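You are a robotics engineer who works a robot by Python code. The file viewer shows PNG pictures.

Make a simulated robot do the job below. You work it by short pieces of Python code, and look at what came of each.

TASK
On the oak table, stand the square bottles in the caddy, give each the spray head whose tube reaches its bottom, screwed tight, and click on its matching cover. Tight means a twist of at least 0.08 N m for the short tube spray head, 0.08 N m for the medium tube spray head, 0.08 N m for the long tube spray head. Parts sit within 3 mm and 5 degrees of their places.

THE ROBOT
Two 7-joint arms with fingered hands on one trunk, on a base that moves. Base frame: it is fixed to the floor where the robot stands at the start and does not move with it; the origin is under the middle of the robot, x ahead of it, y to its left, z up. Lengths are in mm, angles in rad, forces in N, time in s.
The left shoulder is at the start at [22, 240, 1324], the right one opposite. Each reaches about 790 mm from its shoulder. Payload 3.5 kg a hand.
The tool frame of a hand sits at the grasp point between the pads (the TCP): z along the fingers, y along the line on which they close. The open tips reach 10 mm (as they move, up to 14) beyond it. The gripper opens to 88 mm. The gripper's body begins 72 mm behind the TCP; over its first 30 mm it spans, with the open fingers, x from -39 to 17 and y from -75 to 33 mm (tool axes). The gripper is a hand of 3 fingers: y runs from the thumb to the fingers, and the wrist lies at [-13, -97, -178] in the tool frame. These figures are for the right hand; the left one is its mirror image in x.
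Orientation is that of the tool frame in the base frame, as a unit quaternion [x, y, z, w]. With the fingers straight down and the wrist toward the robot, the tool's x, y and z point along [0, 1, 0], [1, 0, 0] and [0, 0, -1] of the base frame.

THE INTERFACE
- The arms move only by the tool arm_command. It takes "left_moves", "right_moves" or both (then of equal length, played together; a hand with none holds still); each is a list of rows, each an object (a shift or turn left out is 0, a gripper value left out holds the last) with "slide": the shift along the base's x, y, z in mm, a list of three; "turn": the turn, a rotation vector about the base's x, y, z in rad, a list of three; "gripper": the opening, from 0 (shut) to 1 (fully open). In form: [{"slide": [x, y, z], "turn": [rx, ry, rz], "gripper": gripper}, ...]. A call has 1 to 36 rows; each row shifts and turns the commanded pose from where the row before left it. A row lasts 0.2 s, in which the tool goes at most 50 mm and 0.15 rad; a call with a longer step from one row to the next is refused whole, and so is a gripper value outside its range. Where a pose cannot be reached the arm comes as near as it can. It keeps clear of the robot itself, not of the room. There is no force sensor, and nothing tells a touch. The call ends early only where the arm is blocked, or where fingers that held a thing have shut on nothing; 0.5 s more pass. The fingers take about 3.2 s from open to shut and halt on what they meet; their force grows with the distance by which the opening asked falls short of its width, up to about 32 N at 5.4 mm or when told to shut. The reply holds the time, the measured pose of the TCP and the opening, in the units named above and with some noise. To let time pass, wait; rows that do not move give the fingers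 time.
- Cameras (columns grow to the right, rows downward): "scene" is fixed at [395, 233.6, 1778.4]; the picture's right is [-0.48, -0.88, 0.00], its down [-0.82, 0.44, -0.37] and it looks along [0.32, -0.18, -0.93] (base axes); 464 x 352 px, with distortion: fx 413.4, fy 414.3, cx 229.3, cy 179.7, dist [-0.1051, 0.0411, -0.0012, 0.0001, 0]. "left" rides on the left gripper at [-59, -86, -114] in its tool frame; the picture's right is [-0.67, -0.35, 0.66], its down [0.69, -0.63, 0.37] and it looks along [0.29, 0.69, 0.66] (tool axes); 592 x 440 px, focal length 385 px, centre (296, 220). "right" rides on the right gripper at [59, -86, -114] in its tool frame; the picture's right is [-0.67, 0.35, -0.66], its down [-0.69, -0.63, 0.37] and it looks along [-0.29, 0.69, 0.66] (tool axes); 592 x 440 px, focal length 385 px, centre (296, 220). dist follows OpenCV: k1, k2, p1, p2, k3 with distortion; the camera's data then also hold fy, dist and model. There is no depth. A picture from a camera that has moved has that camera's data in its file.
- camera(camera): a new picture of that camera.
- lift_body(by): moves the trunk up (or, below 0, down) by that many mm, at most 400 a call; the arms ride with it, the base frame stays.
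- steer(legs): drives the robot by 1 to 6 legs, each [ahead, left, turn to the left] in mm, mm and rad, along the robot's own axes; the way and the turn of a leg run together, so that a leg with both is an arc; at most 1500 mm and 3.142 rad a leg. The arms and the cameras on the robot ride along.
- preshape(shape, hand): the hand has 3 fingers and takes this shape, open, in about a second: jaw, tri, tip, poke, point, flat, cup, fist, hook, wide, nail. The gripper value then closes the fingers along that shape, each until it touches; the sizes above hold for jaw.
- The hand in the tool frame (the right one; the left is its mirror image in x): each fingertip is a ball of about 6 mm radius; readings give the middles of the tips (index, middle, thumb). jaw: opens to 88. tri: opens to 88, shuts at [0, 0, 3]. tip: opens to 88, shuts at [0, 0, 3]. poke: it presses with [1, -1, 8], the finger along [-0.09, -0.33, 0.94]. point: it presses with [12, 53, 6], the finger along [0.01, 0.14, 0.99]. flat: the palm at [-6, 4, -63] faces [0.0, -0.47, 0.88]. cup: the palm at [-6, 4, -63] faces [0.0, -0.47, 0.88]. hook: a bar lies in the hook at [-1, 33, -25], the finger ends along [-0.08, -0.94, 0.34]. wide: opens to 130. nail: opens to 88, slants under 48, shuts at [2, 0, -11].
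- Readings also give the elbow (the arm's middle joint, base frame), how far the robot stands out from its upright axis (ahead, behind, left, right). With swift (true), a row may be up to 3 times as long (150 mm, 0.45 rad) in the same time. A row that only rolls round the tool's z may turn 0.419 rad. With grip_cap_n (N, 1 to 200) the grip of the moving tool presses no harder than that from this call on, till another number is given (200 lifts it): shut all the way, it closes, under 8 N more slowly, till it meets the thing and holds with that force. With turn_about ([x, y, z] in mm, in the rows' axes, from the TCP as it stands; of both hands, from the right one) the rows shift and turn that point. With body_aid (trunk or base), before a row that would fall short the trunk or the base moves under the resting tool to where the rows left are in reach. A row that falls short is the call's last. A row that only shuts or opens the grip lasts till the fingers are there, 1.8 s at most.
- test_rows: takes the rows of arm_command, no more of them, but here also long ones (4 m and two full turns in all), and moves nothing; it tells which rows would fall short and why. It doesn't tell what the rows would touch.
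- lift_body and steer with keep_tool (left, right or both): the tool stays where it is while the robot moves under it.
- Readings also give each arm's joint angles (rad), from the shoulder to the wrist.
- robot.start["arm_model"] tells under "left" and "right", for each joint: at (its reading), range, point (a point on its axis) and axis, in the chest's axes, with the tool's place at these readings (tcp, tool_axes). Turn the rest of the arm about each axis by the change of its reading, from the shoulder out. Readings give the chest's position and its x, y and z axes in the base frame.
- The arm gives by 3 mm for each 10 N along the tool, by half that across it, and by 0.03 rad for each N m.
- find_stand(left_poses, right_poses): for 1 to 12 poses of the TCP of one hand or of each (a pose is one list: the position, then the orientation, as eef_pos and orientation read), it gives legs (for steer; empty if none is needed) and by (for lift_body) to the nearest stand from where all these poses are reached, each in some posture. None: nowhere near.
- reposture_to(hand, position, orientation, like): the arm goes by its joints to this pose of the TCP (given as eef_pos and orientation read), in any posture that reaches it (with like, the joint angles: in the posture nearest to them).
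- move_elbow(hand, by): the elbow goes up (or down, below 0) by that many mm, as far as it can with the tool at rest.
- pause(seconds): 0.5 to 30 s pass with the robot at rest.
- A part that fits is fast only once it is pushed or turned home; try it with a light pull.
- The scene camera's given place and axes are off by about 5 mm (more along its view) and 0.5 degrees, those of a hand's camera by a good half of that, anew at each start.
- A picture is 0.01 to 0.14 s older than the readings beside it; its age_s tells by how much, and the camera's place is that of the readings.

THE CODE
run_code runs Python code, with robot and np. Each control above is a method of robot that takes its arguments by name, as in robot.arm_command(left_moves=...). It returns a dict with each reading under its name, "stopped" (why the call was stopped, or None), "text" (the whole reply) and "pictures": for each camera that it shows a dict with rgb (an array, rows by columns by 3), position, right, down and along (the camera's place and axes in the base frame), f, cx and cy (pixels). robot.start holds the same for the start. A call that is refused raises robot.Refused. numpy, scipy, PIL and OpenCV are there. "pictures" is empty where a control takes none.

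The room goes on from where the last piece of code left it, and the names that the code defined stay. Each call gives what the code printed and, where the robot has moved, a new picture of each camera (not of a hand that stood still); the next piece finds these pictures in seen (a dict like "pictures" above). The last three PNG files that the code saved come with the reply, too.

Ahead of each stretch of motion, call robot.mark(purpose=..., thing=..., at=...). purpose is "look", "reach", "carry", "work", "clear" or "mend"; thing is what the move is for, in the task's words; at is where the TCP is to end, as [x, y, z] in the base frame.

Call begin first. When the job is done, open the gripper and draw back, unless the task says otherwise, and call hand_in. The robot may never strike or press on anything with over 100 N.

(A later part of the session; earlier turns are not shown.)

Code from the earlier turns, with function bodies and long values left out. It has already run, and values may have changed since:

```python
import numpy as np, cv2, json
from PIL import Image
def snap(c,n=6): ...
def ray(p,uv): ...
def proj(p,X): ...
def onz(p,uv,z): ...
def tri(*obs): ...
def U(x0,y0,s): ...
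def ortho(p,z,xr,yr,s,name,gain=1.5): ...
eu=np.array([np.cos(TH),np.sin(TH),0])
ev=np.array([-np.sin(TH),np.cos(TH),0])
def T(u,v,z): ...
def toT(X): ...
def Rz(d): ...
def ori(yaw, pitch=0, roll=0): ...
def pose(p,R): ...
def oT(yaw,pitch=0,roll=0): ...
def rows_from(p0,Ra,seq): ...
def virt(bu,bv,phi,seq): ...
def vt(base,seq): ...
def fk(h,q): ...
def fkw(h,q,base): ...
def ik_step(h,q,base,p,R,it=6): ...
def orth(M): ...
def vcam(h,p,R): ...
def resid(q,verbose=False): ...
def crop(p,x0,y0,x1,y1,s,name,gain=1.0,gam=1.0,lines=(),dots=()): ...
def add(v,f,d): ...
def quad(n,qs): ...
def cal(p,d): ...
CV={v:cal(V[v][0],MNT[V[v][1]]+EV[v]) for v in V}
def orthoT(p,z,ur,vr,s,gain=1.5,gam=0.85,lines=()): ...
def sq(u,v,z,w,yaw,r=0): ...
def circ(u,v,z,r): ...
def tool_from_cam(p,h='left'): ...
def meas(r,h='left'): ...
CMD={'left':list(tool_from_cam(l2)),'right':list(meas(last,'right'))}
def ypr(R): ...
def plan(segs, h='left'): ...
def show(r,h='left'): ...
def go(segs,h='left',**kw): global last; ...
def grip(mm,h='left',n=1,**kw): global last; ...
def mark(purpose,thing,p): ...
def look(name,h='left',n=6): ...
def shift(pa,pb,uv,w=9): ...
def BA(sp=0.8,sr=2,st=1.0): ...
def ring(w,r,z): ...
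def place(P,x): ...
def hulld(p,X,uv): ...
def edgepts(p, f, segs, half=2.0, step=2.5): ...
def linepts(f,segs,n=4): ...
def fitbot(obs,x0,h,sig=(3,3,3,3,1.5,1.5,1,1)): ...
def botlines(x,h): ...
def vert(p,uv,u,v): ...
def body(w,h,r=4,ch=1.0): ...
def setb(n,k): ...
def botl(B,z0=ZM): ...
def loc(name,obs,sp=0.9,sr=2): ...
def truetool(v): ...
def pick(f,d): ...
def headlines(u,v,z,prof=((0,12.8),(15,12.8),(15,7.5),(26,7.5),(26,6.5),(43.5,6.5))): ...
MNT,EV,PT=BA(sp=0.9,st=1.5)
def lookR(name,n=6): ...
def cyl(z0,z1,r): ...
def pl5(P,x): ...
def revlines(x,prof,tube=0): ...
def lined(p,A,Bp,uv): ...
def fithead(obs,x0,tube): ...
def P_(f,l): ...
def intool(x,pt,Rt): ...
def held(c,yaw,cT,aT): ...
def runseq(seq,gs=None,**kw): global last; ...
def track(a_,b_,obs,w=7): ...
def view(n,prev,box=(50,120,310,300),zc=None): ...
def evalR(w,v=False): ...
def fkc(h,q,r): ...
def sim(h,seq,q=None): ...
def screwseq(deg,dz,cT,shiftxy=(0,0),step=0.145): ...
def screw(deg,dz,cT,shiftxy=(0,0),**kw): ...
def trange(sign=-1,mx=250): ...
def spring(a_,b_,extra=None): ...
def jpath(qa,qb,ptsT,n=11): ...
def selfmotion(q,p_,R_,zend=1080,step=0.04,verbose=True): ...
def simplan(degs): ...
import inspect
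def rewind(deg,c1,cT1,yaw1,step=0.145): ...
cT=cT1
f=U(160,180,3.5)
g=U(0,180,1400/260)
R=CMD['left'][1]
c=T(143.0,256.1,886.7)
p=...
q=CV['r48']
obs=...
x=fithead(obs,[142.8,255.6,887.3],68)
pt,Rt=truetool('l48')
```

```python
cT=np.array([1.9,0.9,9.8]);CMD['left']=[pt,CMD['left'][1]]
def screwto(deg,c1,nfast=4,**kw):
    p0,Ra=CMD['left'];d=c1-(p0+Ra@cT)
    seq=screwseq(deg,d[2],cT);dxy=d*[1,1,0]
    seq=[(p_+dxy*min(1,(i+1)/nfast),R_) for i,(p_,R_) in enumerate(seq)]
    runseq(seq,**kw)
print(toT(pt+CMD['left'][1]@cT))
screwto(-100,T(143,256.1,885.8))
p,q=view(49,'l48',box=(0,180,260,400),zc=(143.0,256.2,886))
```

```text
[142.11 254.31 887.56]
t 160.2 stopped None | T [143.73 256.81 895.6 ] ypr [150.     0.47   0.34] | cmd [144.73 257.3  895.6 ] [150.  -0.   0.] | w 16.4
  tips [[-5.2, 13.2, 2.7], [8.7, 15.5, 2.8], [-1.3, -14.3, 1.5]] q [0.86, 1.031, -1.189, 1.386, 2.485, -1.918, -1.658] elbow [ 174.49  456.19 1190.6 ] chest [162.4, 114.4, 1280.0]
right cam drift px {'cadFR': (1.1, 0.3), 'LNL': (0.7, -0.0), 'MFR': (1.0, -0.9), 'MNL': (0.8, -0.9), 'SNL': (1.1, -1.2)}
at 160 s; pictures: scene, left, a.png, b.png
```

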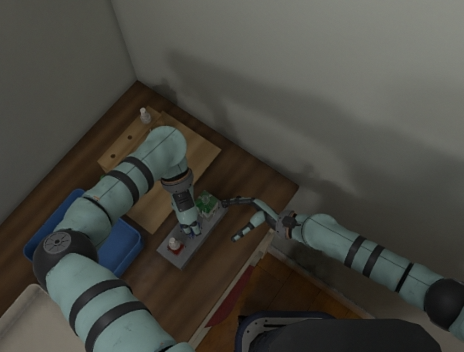

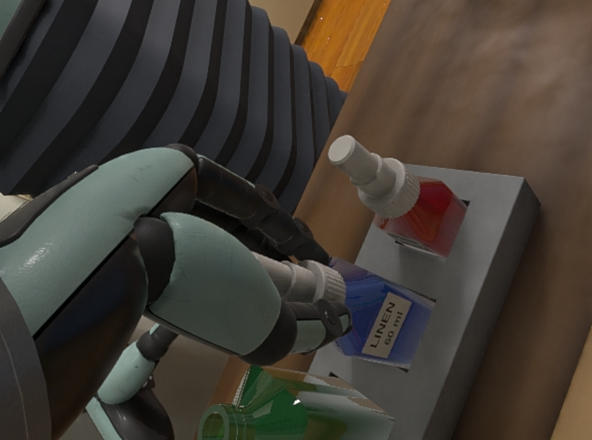

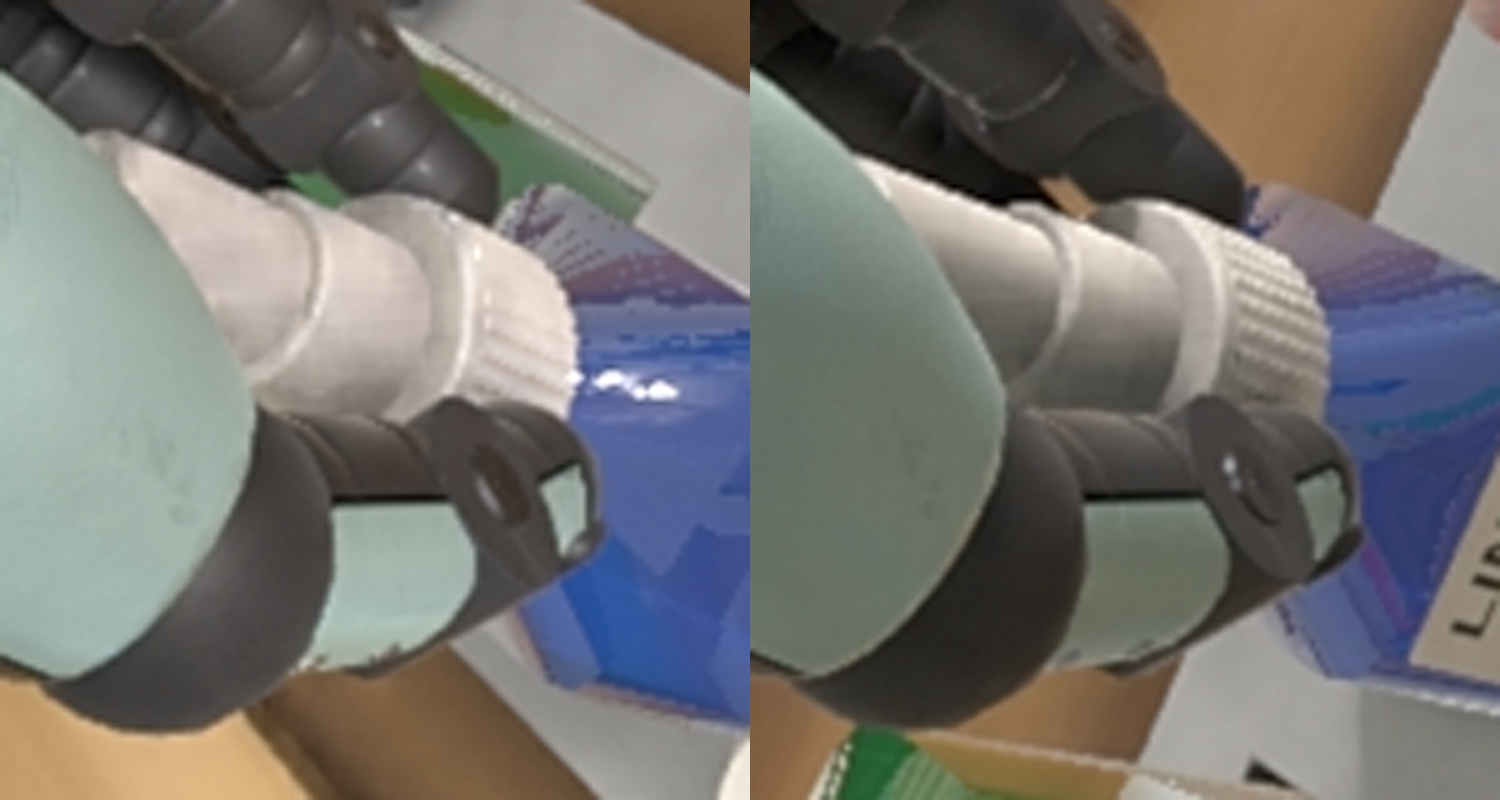

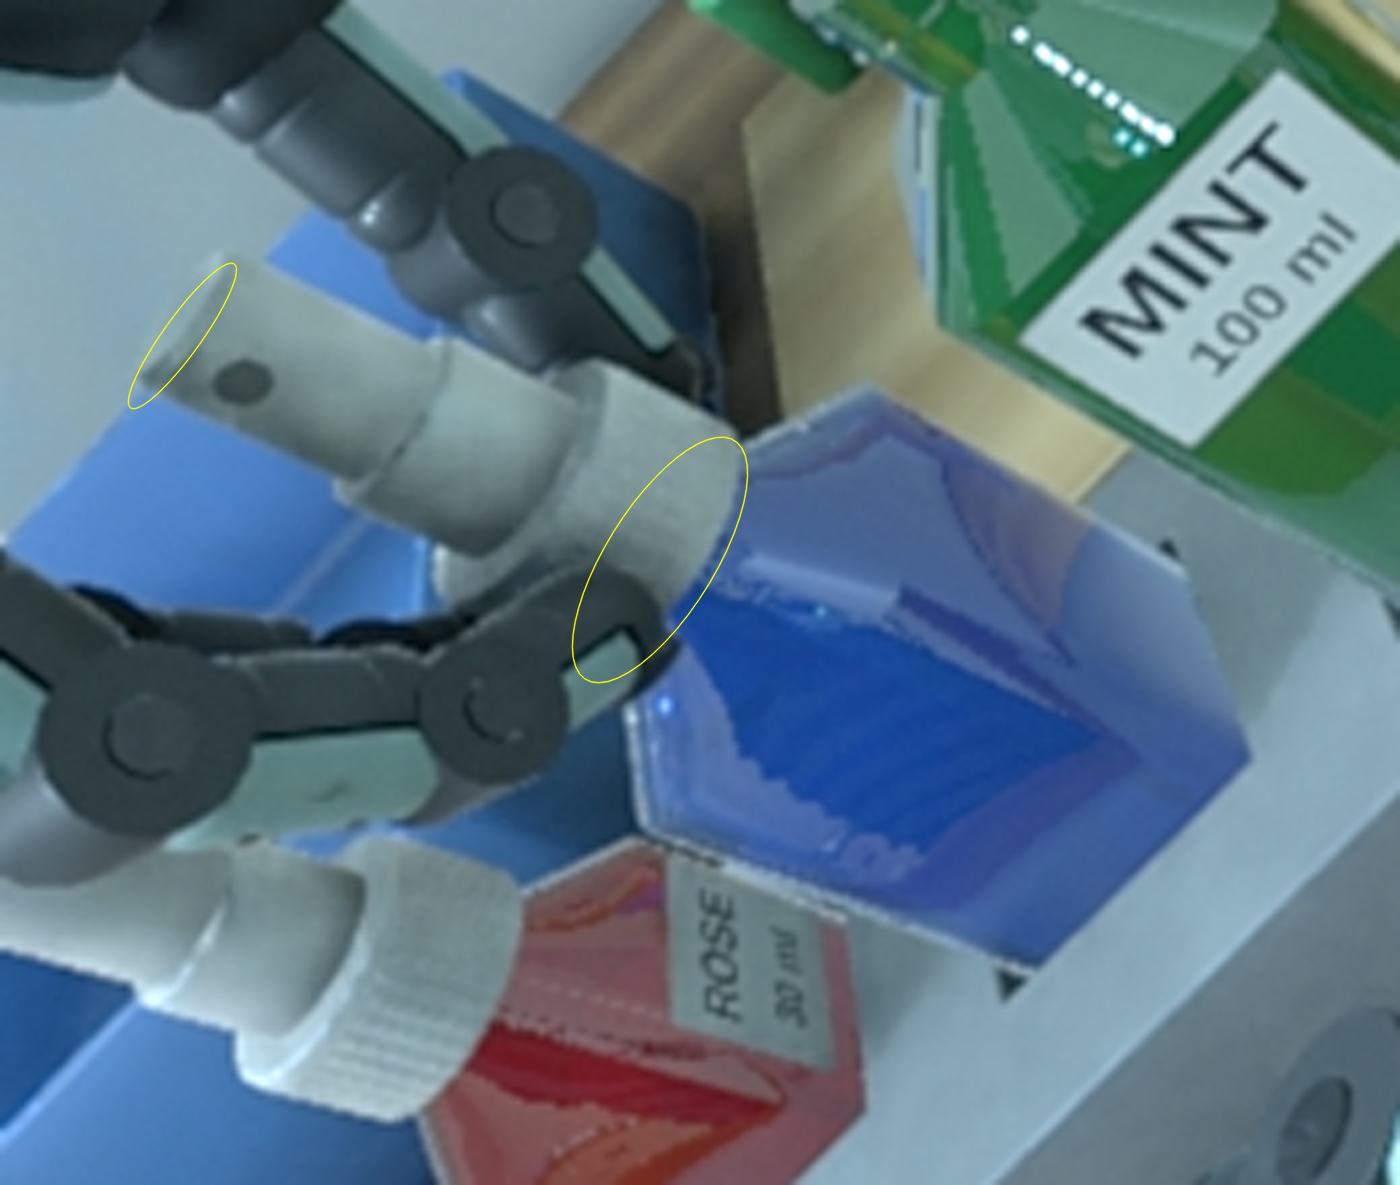

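```python
def azim(p,uv,x,r=6.7):
    o,d=ray(p,uv);c0,c1=pl5([[0,0,0],[0,0,1]],x);a=c1-c0
    pr=lambda w:w-a*(w@a);oo=pr(o-c0);dd=pr(d)
    A,B,C=dd@dd,2*oo@dd,oo@oo-r*r;t=(-B-np.sqrt(max(B*B-4*A*C,0)))/(2*A);w=oo+t*dd
    return round(np.degrees(np.arctan2(w@ev,w@eu)),1),round((o+t*d-c0)@a,1)
q=CV['r49']
obs=[('collar',q,[g(*a) for a in[(600,362),(660,390),(720,420),(742,460),(722,530),(690,583),(436,590)]]),
('act',q,[g(*a) for a in[(138,390),(200,416),(300,461),(280,265),(350,303),(410,336)]])]
x=fithead(obs,[143,255.6,886],68);print('now',azim(q,g(244,382),x))
fl=U(230,220,5);p=CV['l46']
obs=[('collar',p,[fl(*a) for a in[(440,205),(510,227),(570,260),(612,305),(626,365),(612,440)]]),('act',p,[fl(*a) for a in[(160,153),(230,180),(290,207)]])]
x6=fithead(obs,[143,255.6,888],68);print('before',azim(p,fl(236,226),x6))
```

```text
head u v z tu tv rc ra L [141.88 254.11 887.78   0.07   0.41  11.82   6.48  68.  ] sd [2.53 1.49 1.07 1.34 2.62 0.21 0.11 0.6 ] rms 0.27
now (np.float64(-172.0), np.float64(37.8))
head u v z tu tv rc ra L [144.12 257.7  889.     1.75  -1.57  11.73   6.58  68.  ] sd [0.89 1.56 2.38 2.01 1.1  0.19 0.15 0.6 ] rms 0.26
before (np.float64(-83.4), np.float64(40.2))
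at 160 s; pictures: none, as the robot has not moved
```

```python
screw(-50,-0.3,cT,shiftxy=(0,0.5))
p,q=view(50,'l49',box=(0,180,260,400),zc=(143.0,256.2,886))
```

```text
t 162.2 stopped None | T [144.23 254.8  896.1 ] ypr [99.87  0.28  0.51] | cmd [145.03 256.04 895.3 ] [100.  -0.   0.] | w 16.4
  tips [[-5.2, 13.2, 2.7], [8.7, 15.5, 2.8], [0.1, -13.7, 2.2]] q [0.939, 0.932, -1.281, 1.504, 2.32, -2.278, -1.983] elbow [ 169.91  420.75 1186.2 ] chest [162.4, 114.4, 1280.0]
right cam drift px {'cadFR': (0.7, 0.0), 'LNL': (0.5, 0.4), 'MFR': (0.7, -0.4), 'MNL': (0.7, -0.5), 'SNL': (1.1, -1.2)}
at 162 s; pictures: scene, left, a.png, b.png
```

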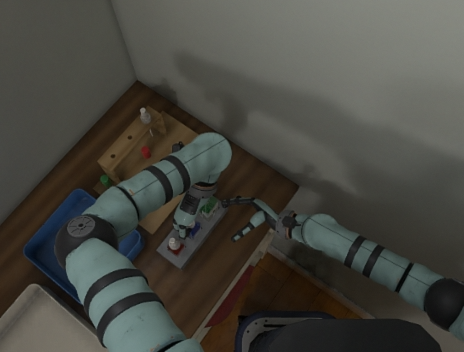

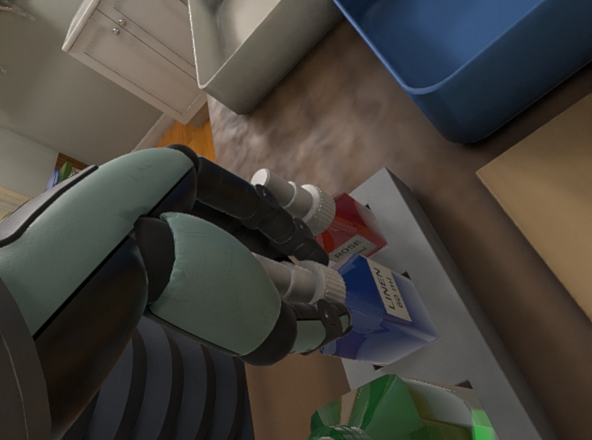

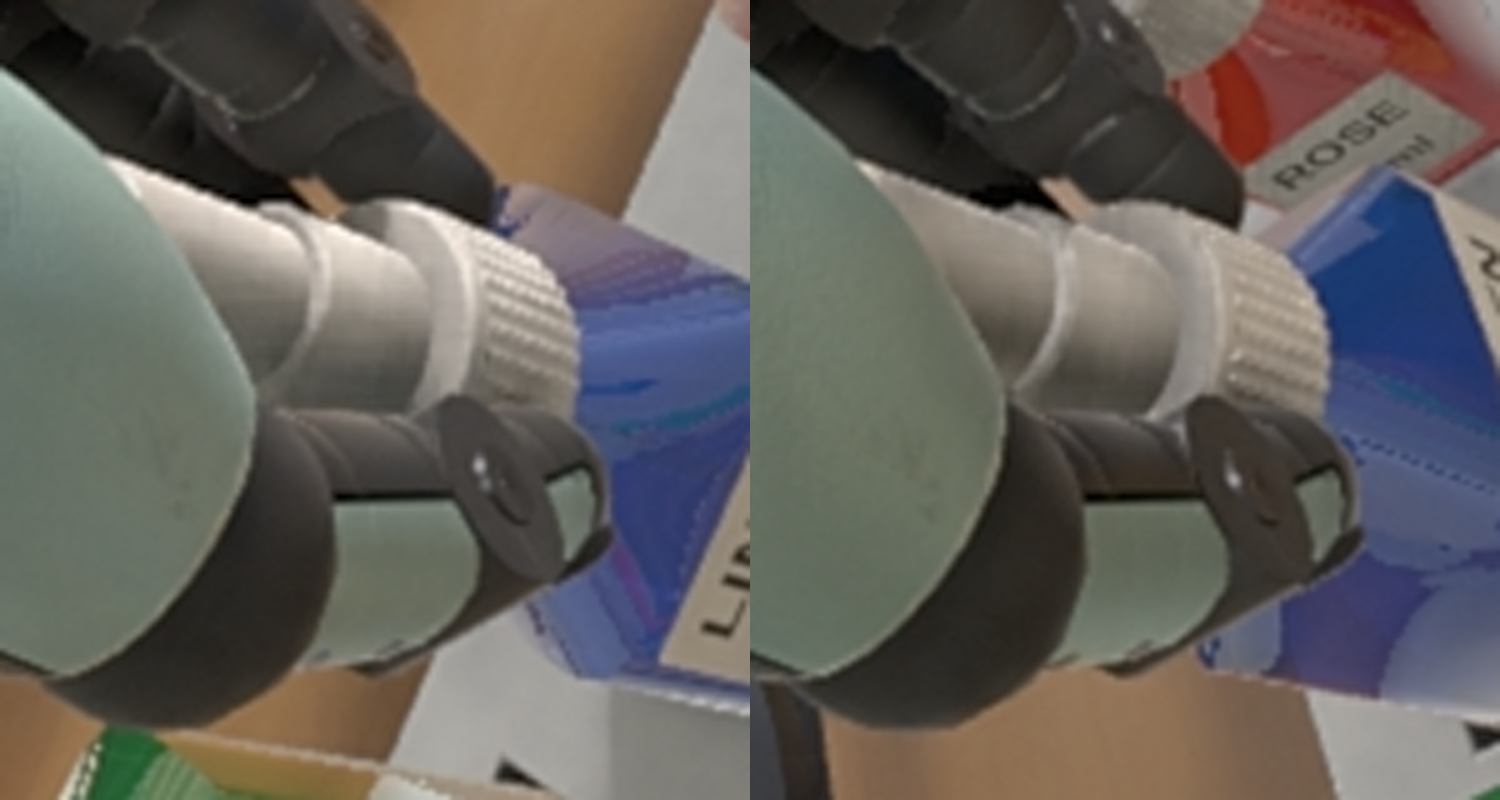

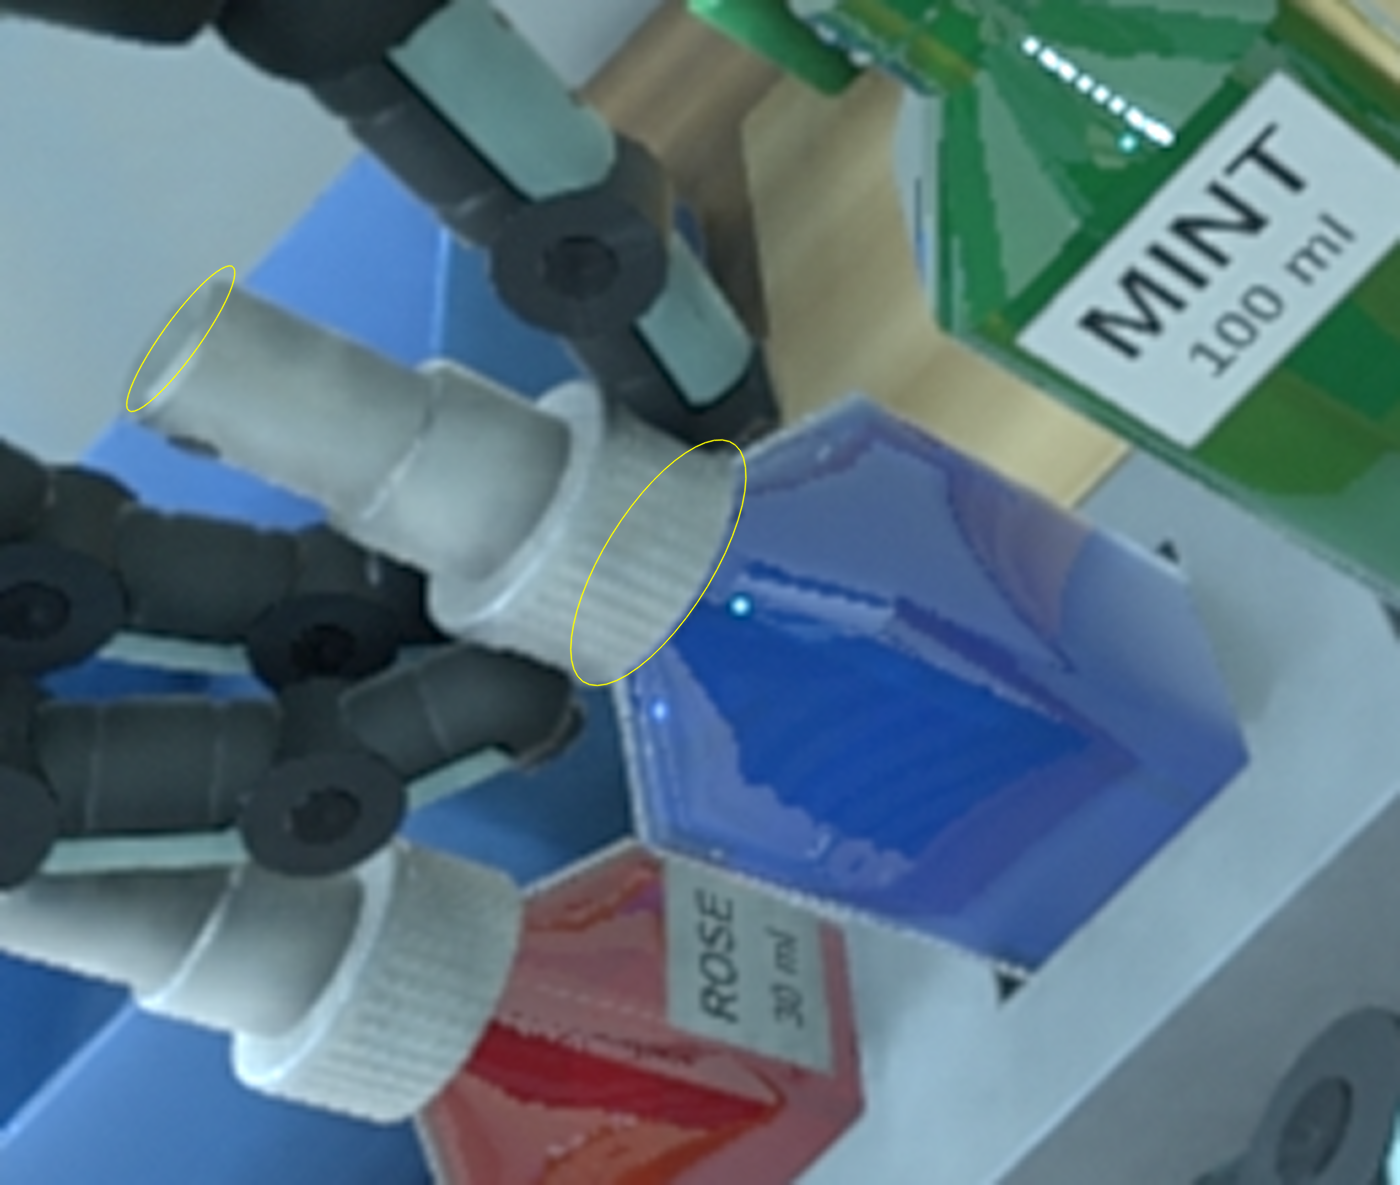

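```python
seq=screwseq(-45,-0.2,cT,step=0.11)
runseq(seq,[0]*len(seq),grip_cap_n=20)
p,q=view(51,'l50',box=(0,180,260,400),zc=(143.0,256.2,886))
```

```text
t 164.5 stopped None | T [144.24 254.13 895.9 ] ypr [55.3   0.22  0.13] | cmd [144.04 254.77 895.1 ] [55.  0.  0.] | w 15.3
  tips [[-7.4, 12.8, 2.6], [9.9, 14.2, 2.8], [-2.7, -14.1, 2.3]] q [0.864, 0.941, -1.267, 1.777, 1.963, -2.45, -2.37] elbow [ 167.48  439.48 1173.2 ] chest [162.1, 114.5, 1280.0]
right cam drift px {'cadFR': (1.0, -0.1), 'LNL': (0.8, -0.9), 'MFR': (1.0, -0.6), 'MNL': (0.8, -0.9), 'SNL': (1.3, -1.6)}
at 164 s; pictures: scene, left, a.png, b.png
```

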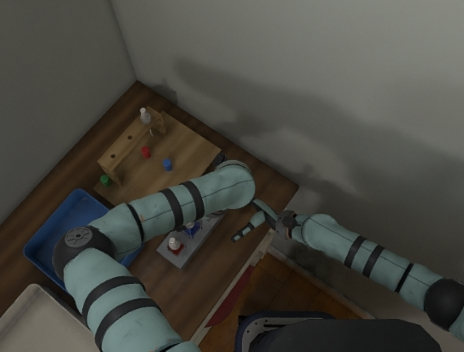

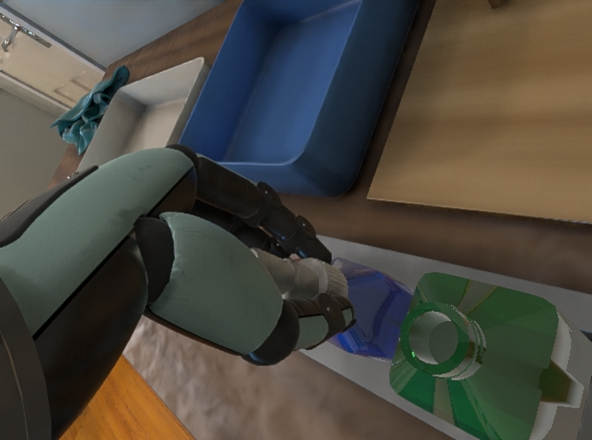

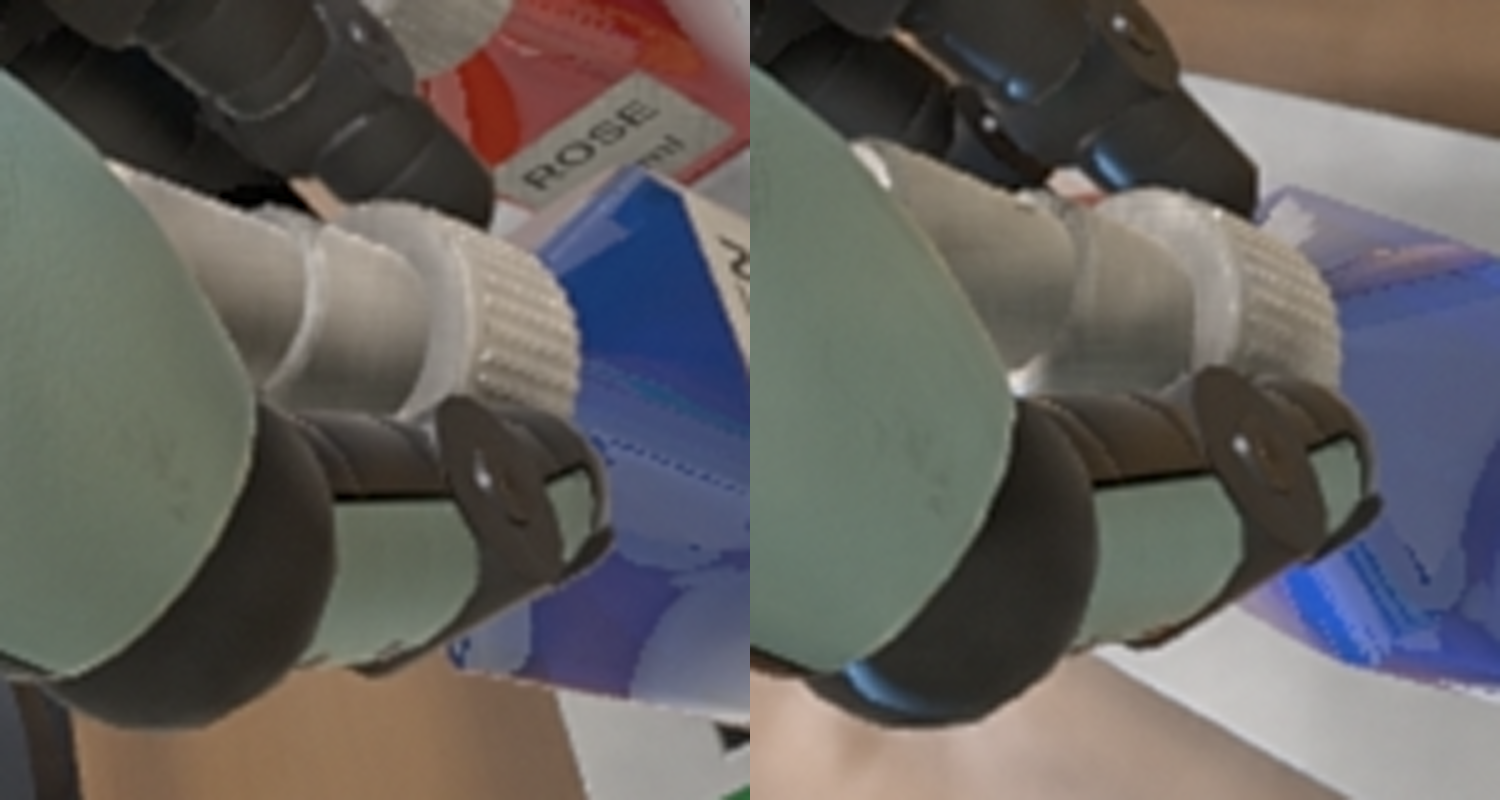

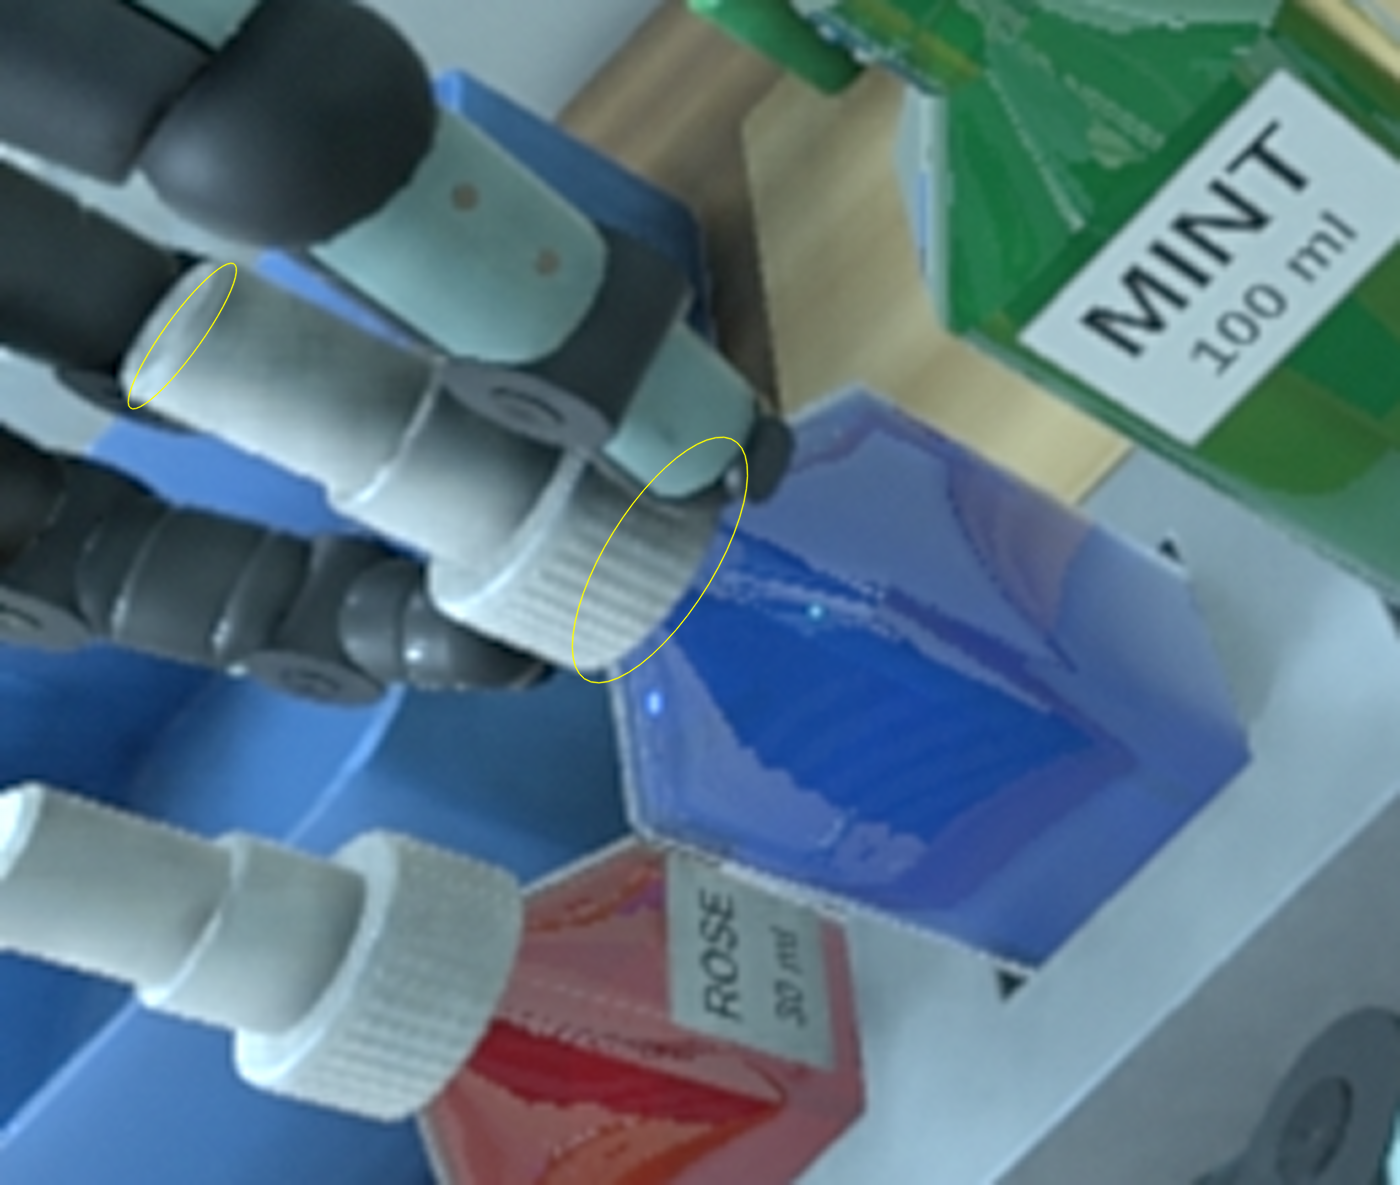

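```python
seq=screwseq(-10,0,cT,step=0.09)
runseq(seq)
p,q=view(52,'l51',box=(0,180,260,400),zc=(143.0,256.2,886))
```

```text
t 165.3 stopped None | T [144.61 253.74 896.2 ] ypr [45.36  0.3   0.28] | cmd [143.71 254.62 895.1 ] [45.  0.  0.] | w 15.2
  tips [[-4.6, 12.6, 3.0], [7.8, 13.7, 3.6], [-4.4, -13.8, 2.4]] q [0.824, 0.951, -1.243, 1.838, 1.855, -2.464, -2.503] elbow [ 166.1  447.1 1170.4] chest [162.2, 114.8, 1280.0]
right cam drift px {'cadFR': (1.3, -0.5), 'LNL': (1.3, -1.0), 'MFR': (1.4, -0.9), 'MNL': (1.2, -1.0), 'SNL': (1.8, -1.6)}
at 165 s; pictures: scene, left, a.png, b.png
```

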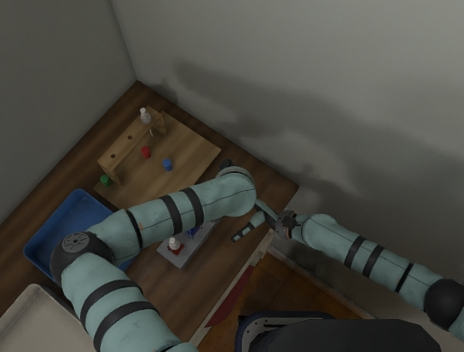

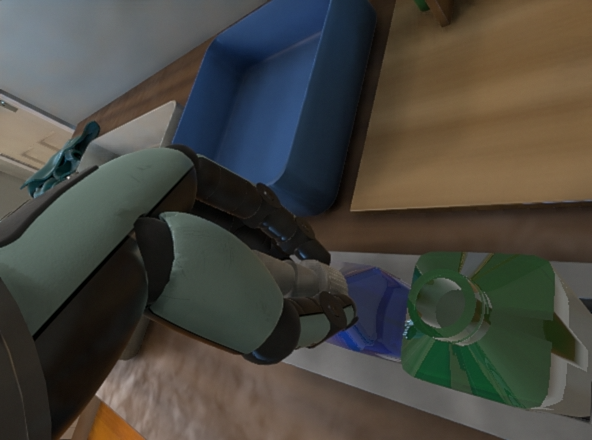

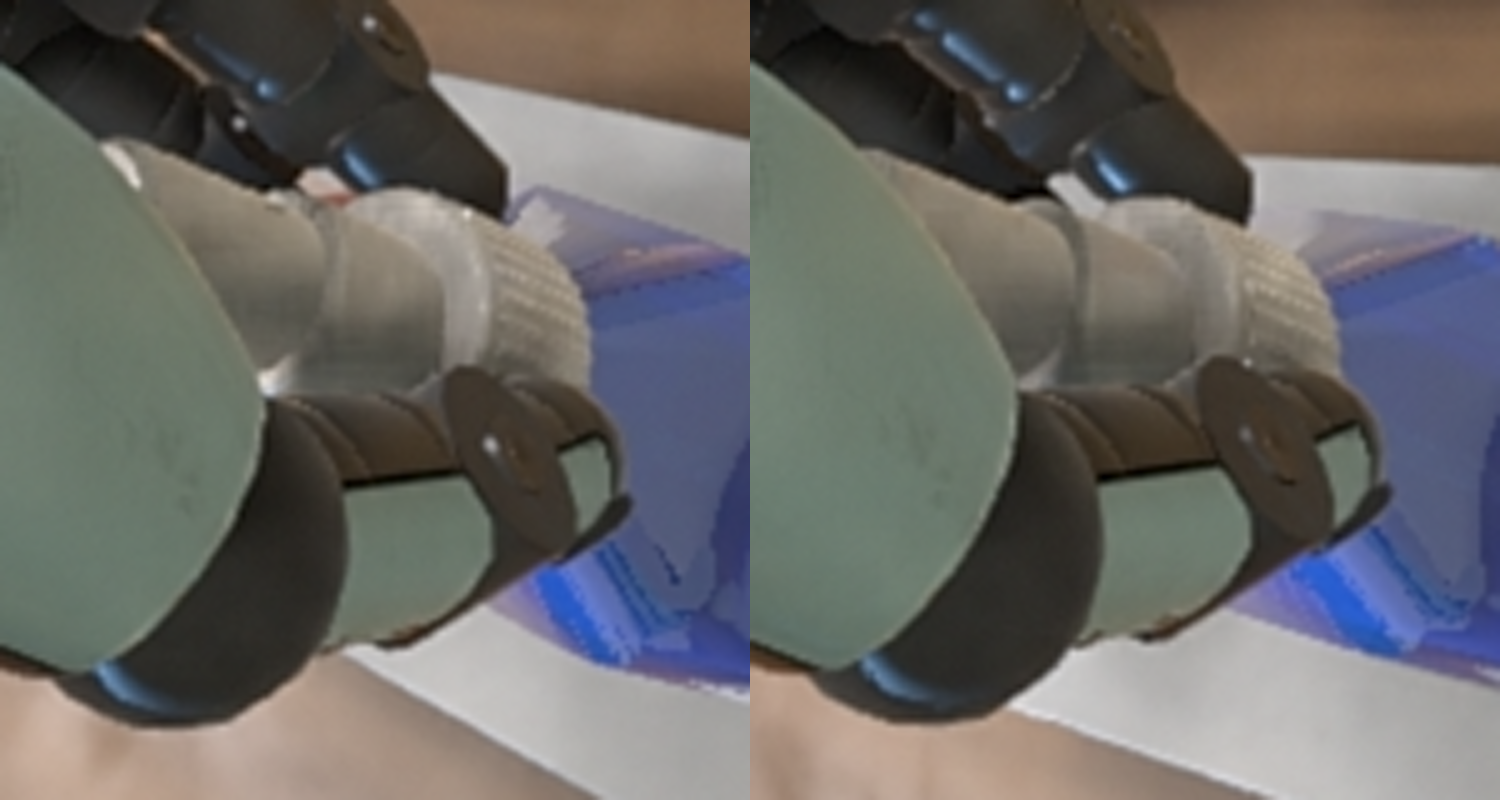

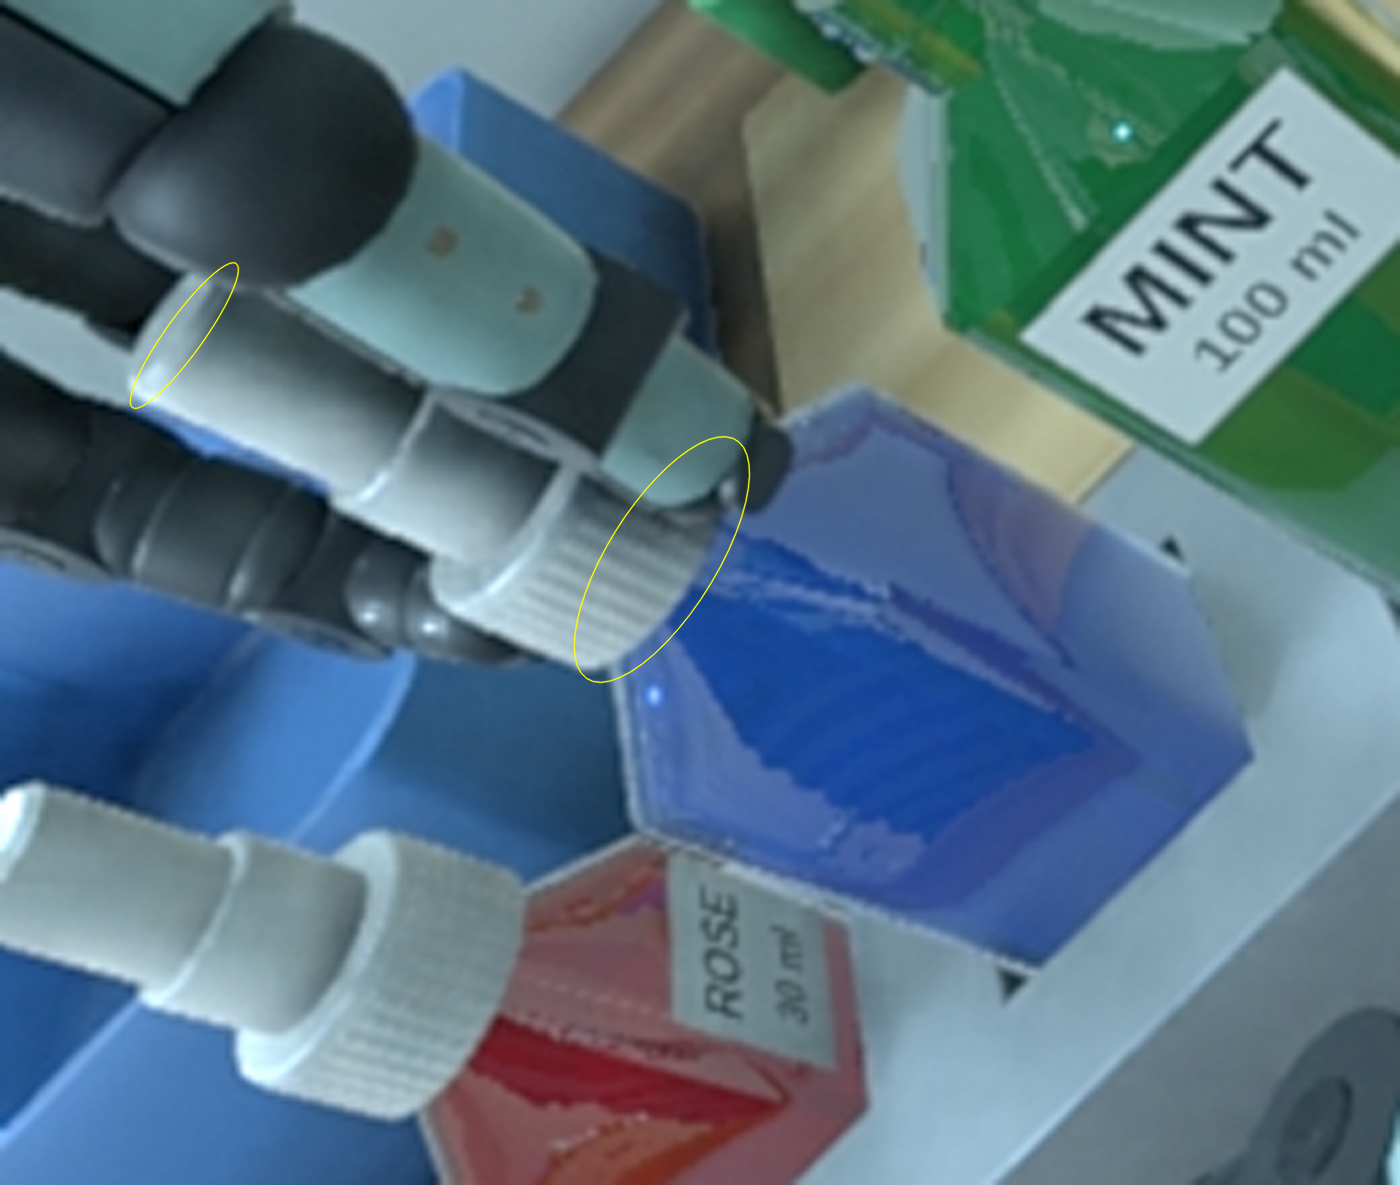

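```python
look('l52',n=8)
mark('clear','medium tube spray head',CMD['left'][0])
grip(42)
p,q=view(53,'l52',box=(0,180,260,400),zc=(143.0,256.2,886))
look('l53',n=8)
_=spring('l52','l53')
```

```text
t 166.7 stopped None | T [142.33 253.38 895.3 ] ypr [45.12  0.15  0.49] | cmd [143.71 254.62 895.1 ] [45.  0.  0.] | w 41.8
  tips [[-5.5, 27.8, 2.7], [8.8, 27.1, 3.5], [-0.5, -28.4, 3.3]] q [0.822, 0.949, -1.243, 1.84, 1.852, -2.463, -2.503] elbow [ 163.33  449.18 1170.6 ] chest [162.1, 114.1, 1280.0]
right cam drift px {'cadFR': (0.6, 0.5), 'LNL': (0.4, -0.2), 'MFR': (0.7, -0.5), 'MNL': (0.6, -0.8), 'SNL': (1.0, -1.2)}
l52 l53 67 shift mm [-2.32 -2.02 -1.23] rot mrad [  0.61  -0.42 -15.61] sd 0.25 => twist about 0.52 N m; med res 0.8228648619305261
at 167 s; pictures: scene, left, a.png, b.png
```

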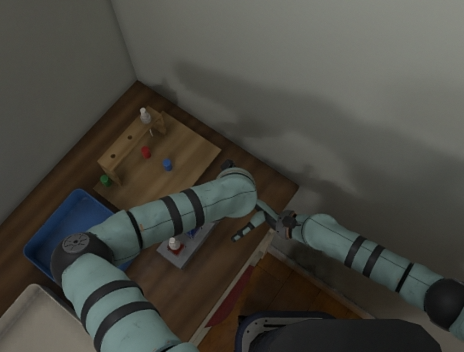

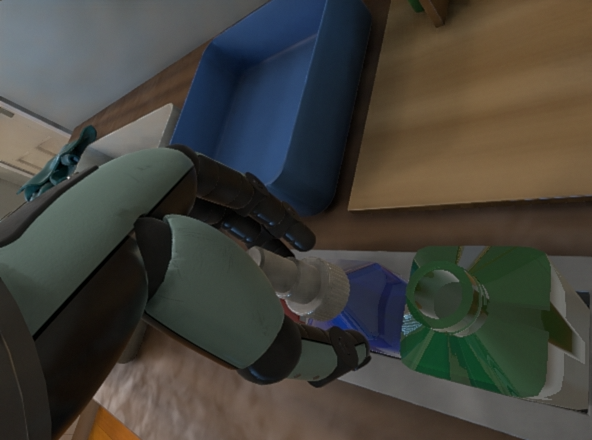

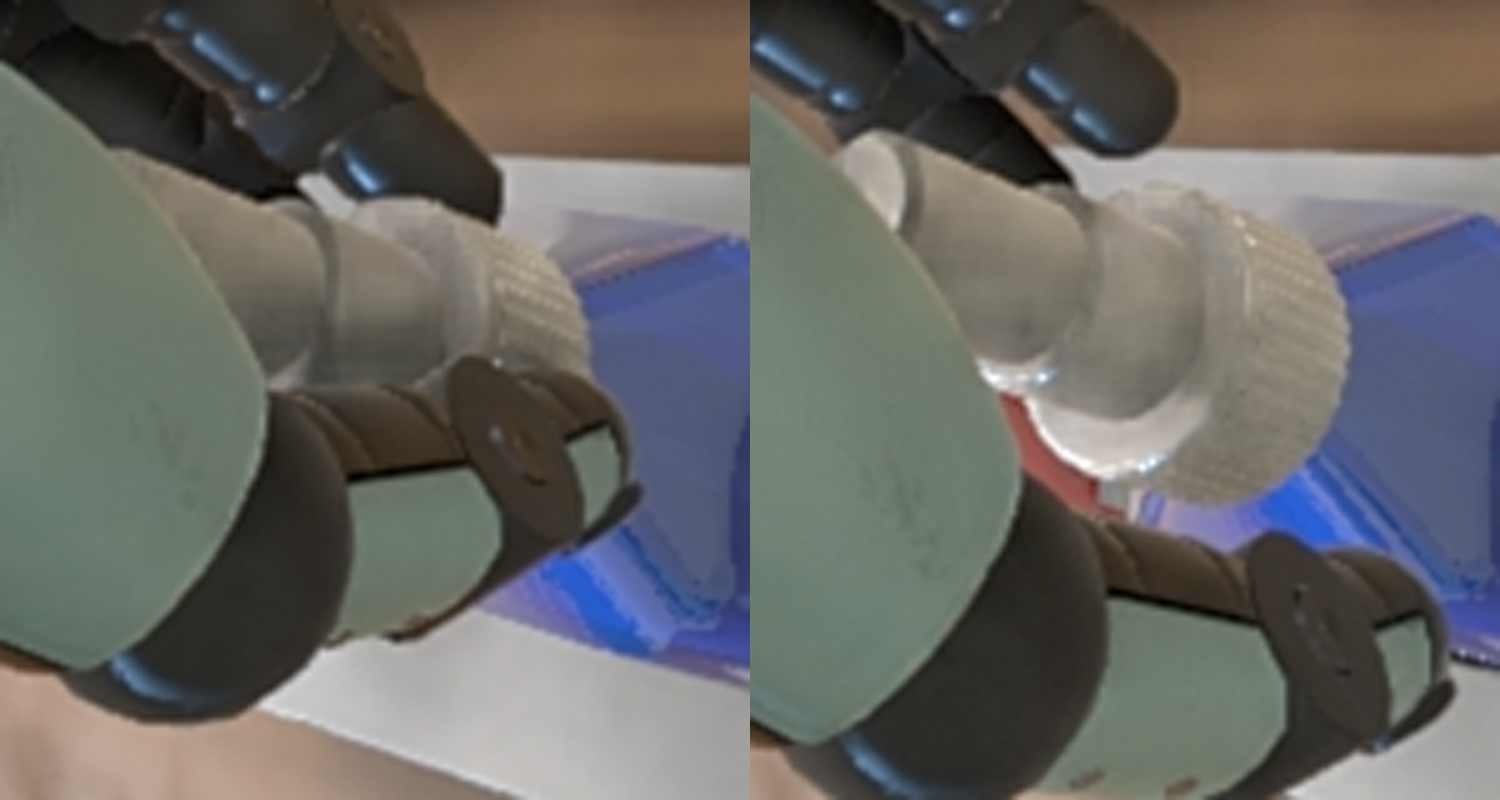

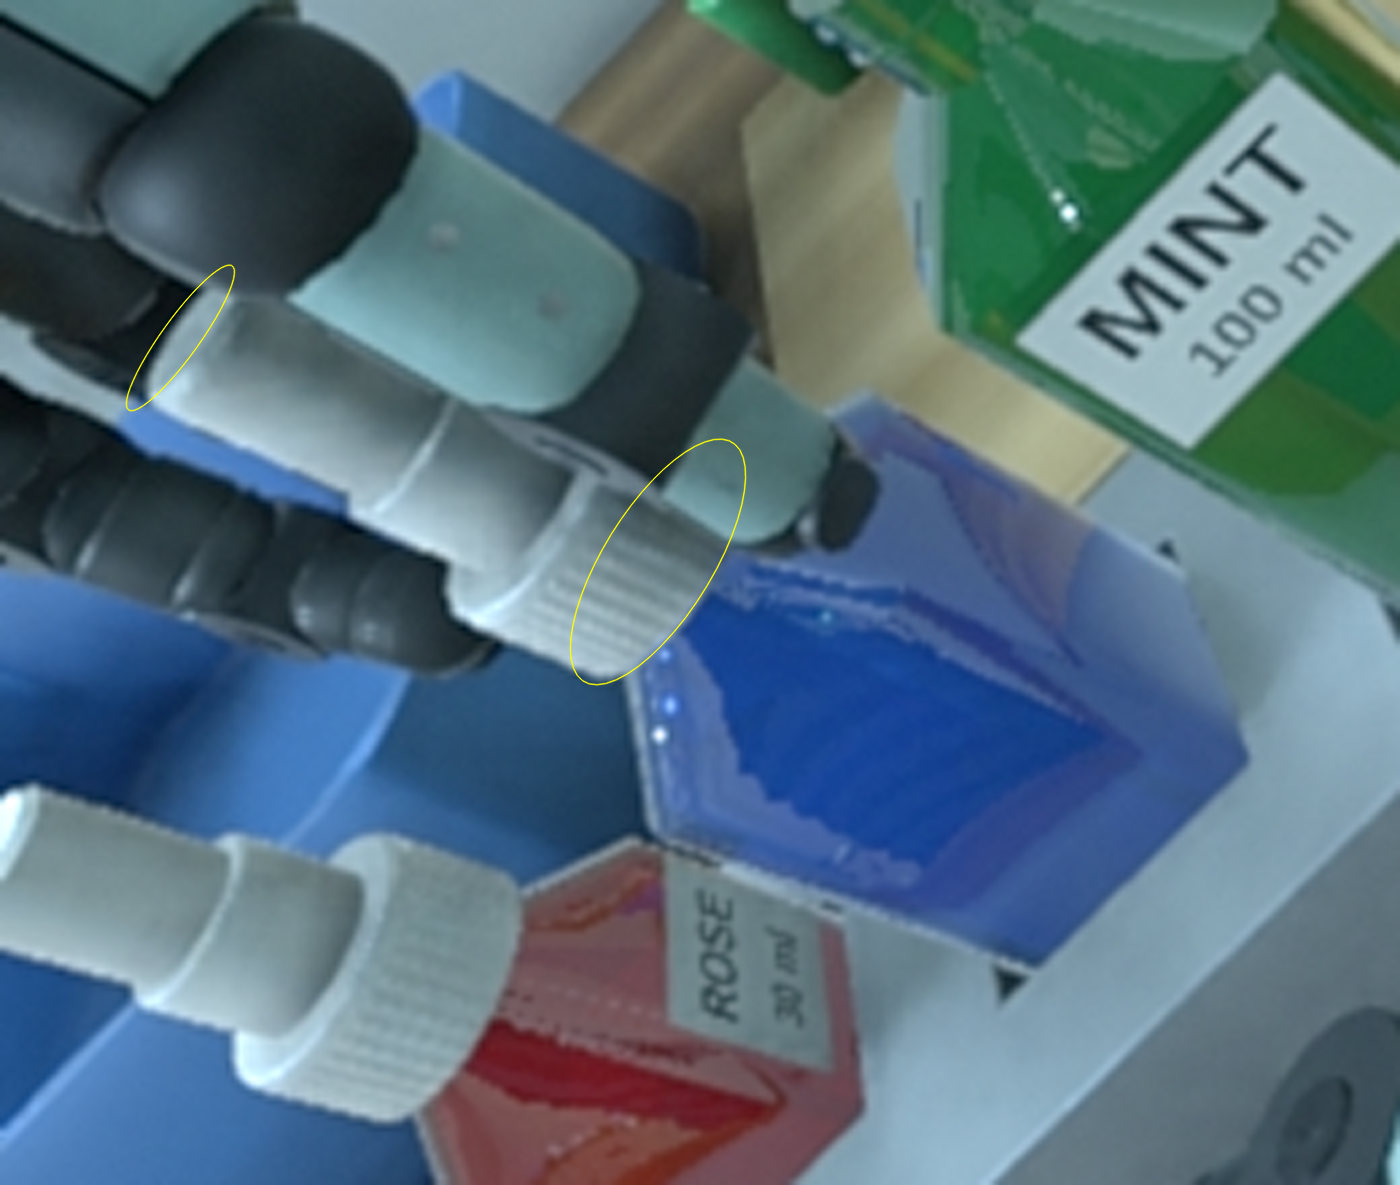

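```python
src=inspect.getsource(spring).replace("m=cv2.erode(m","[cv2.fillPoly(m,[np.array(e_,np.int32)],0) for e_ in (extra or [])];m=cv2.erode(m")
exec(src)
F,G=spring('l52','l53',[[(320,240),(592,240),(592,440),(320,400)],[(160,140),(205,50),(330,-10),(340,10),(300,200),(200,200)],[(0,0),(180,0),(180,160),(0,200)]])
im=crop(CV['l52'],0,0,592,440,2.4,None,1.8,0.85)
for a_,b_ in zip(F,G): cv2.arrowedLine(im,tuple((a_*2.4).astype(int).tolist()),tuple(((a_+(b_-a_)*8)*2.4).astype(int).tolist()),(255,255,0),1)
Image.fromarray(im).save('a.png')
print(toT(PT['h3']))
```

```text
l52 l53 24 shift mm [-0.4  -0.55 -0.47] rot mrad [ -4.18   2.79 -13.64] sd 0.54 => twist about 0.455 N m; med res 0.3921694745850317
[380.41 117.44 951.64]
at 167 s; pictures: a.png
```

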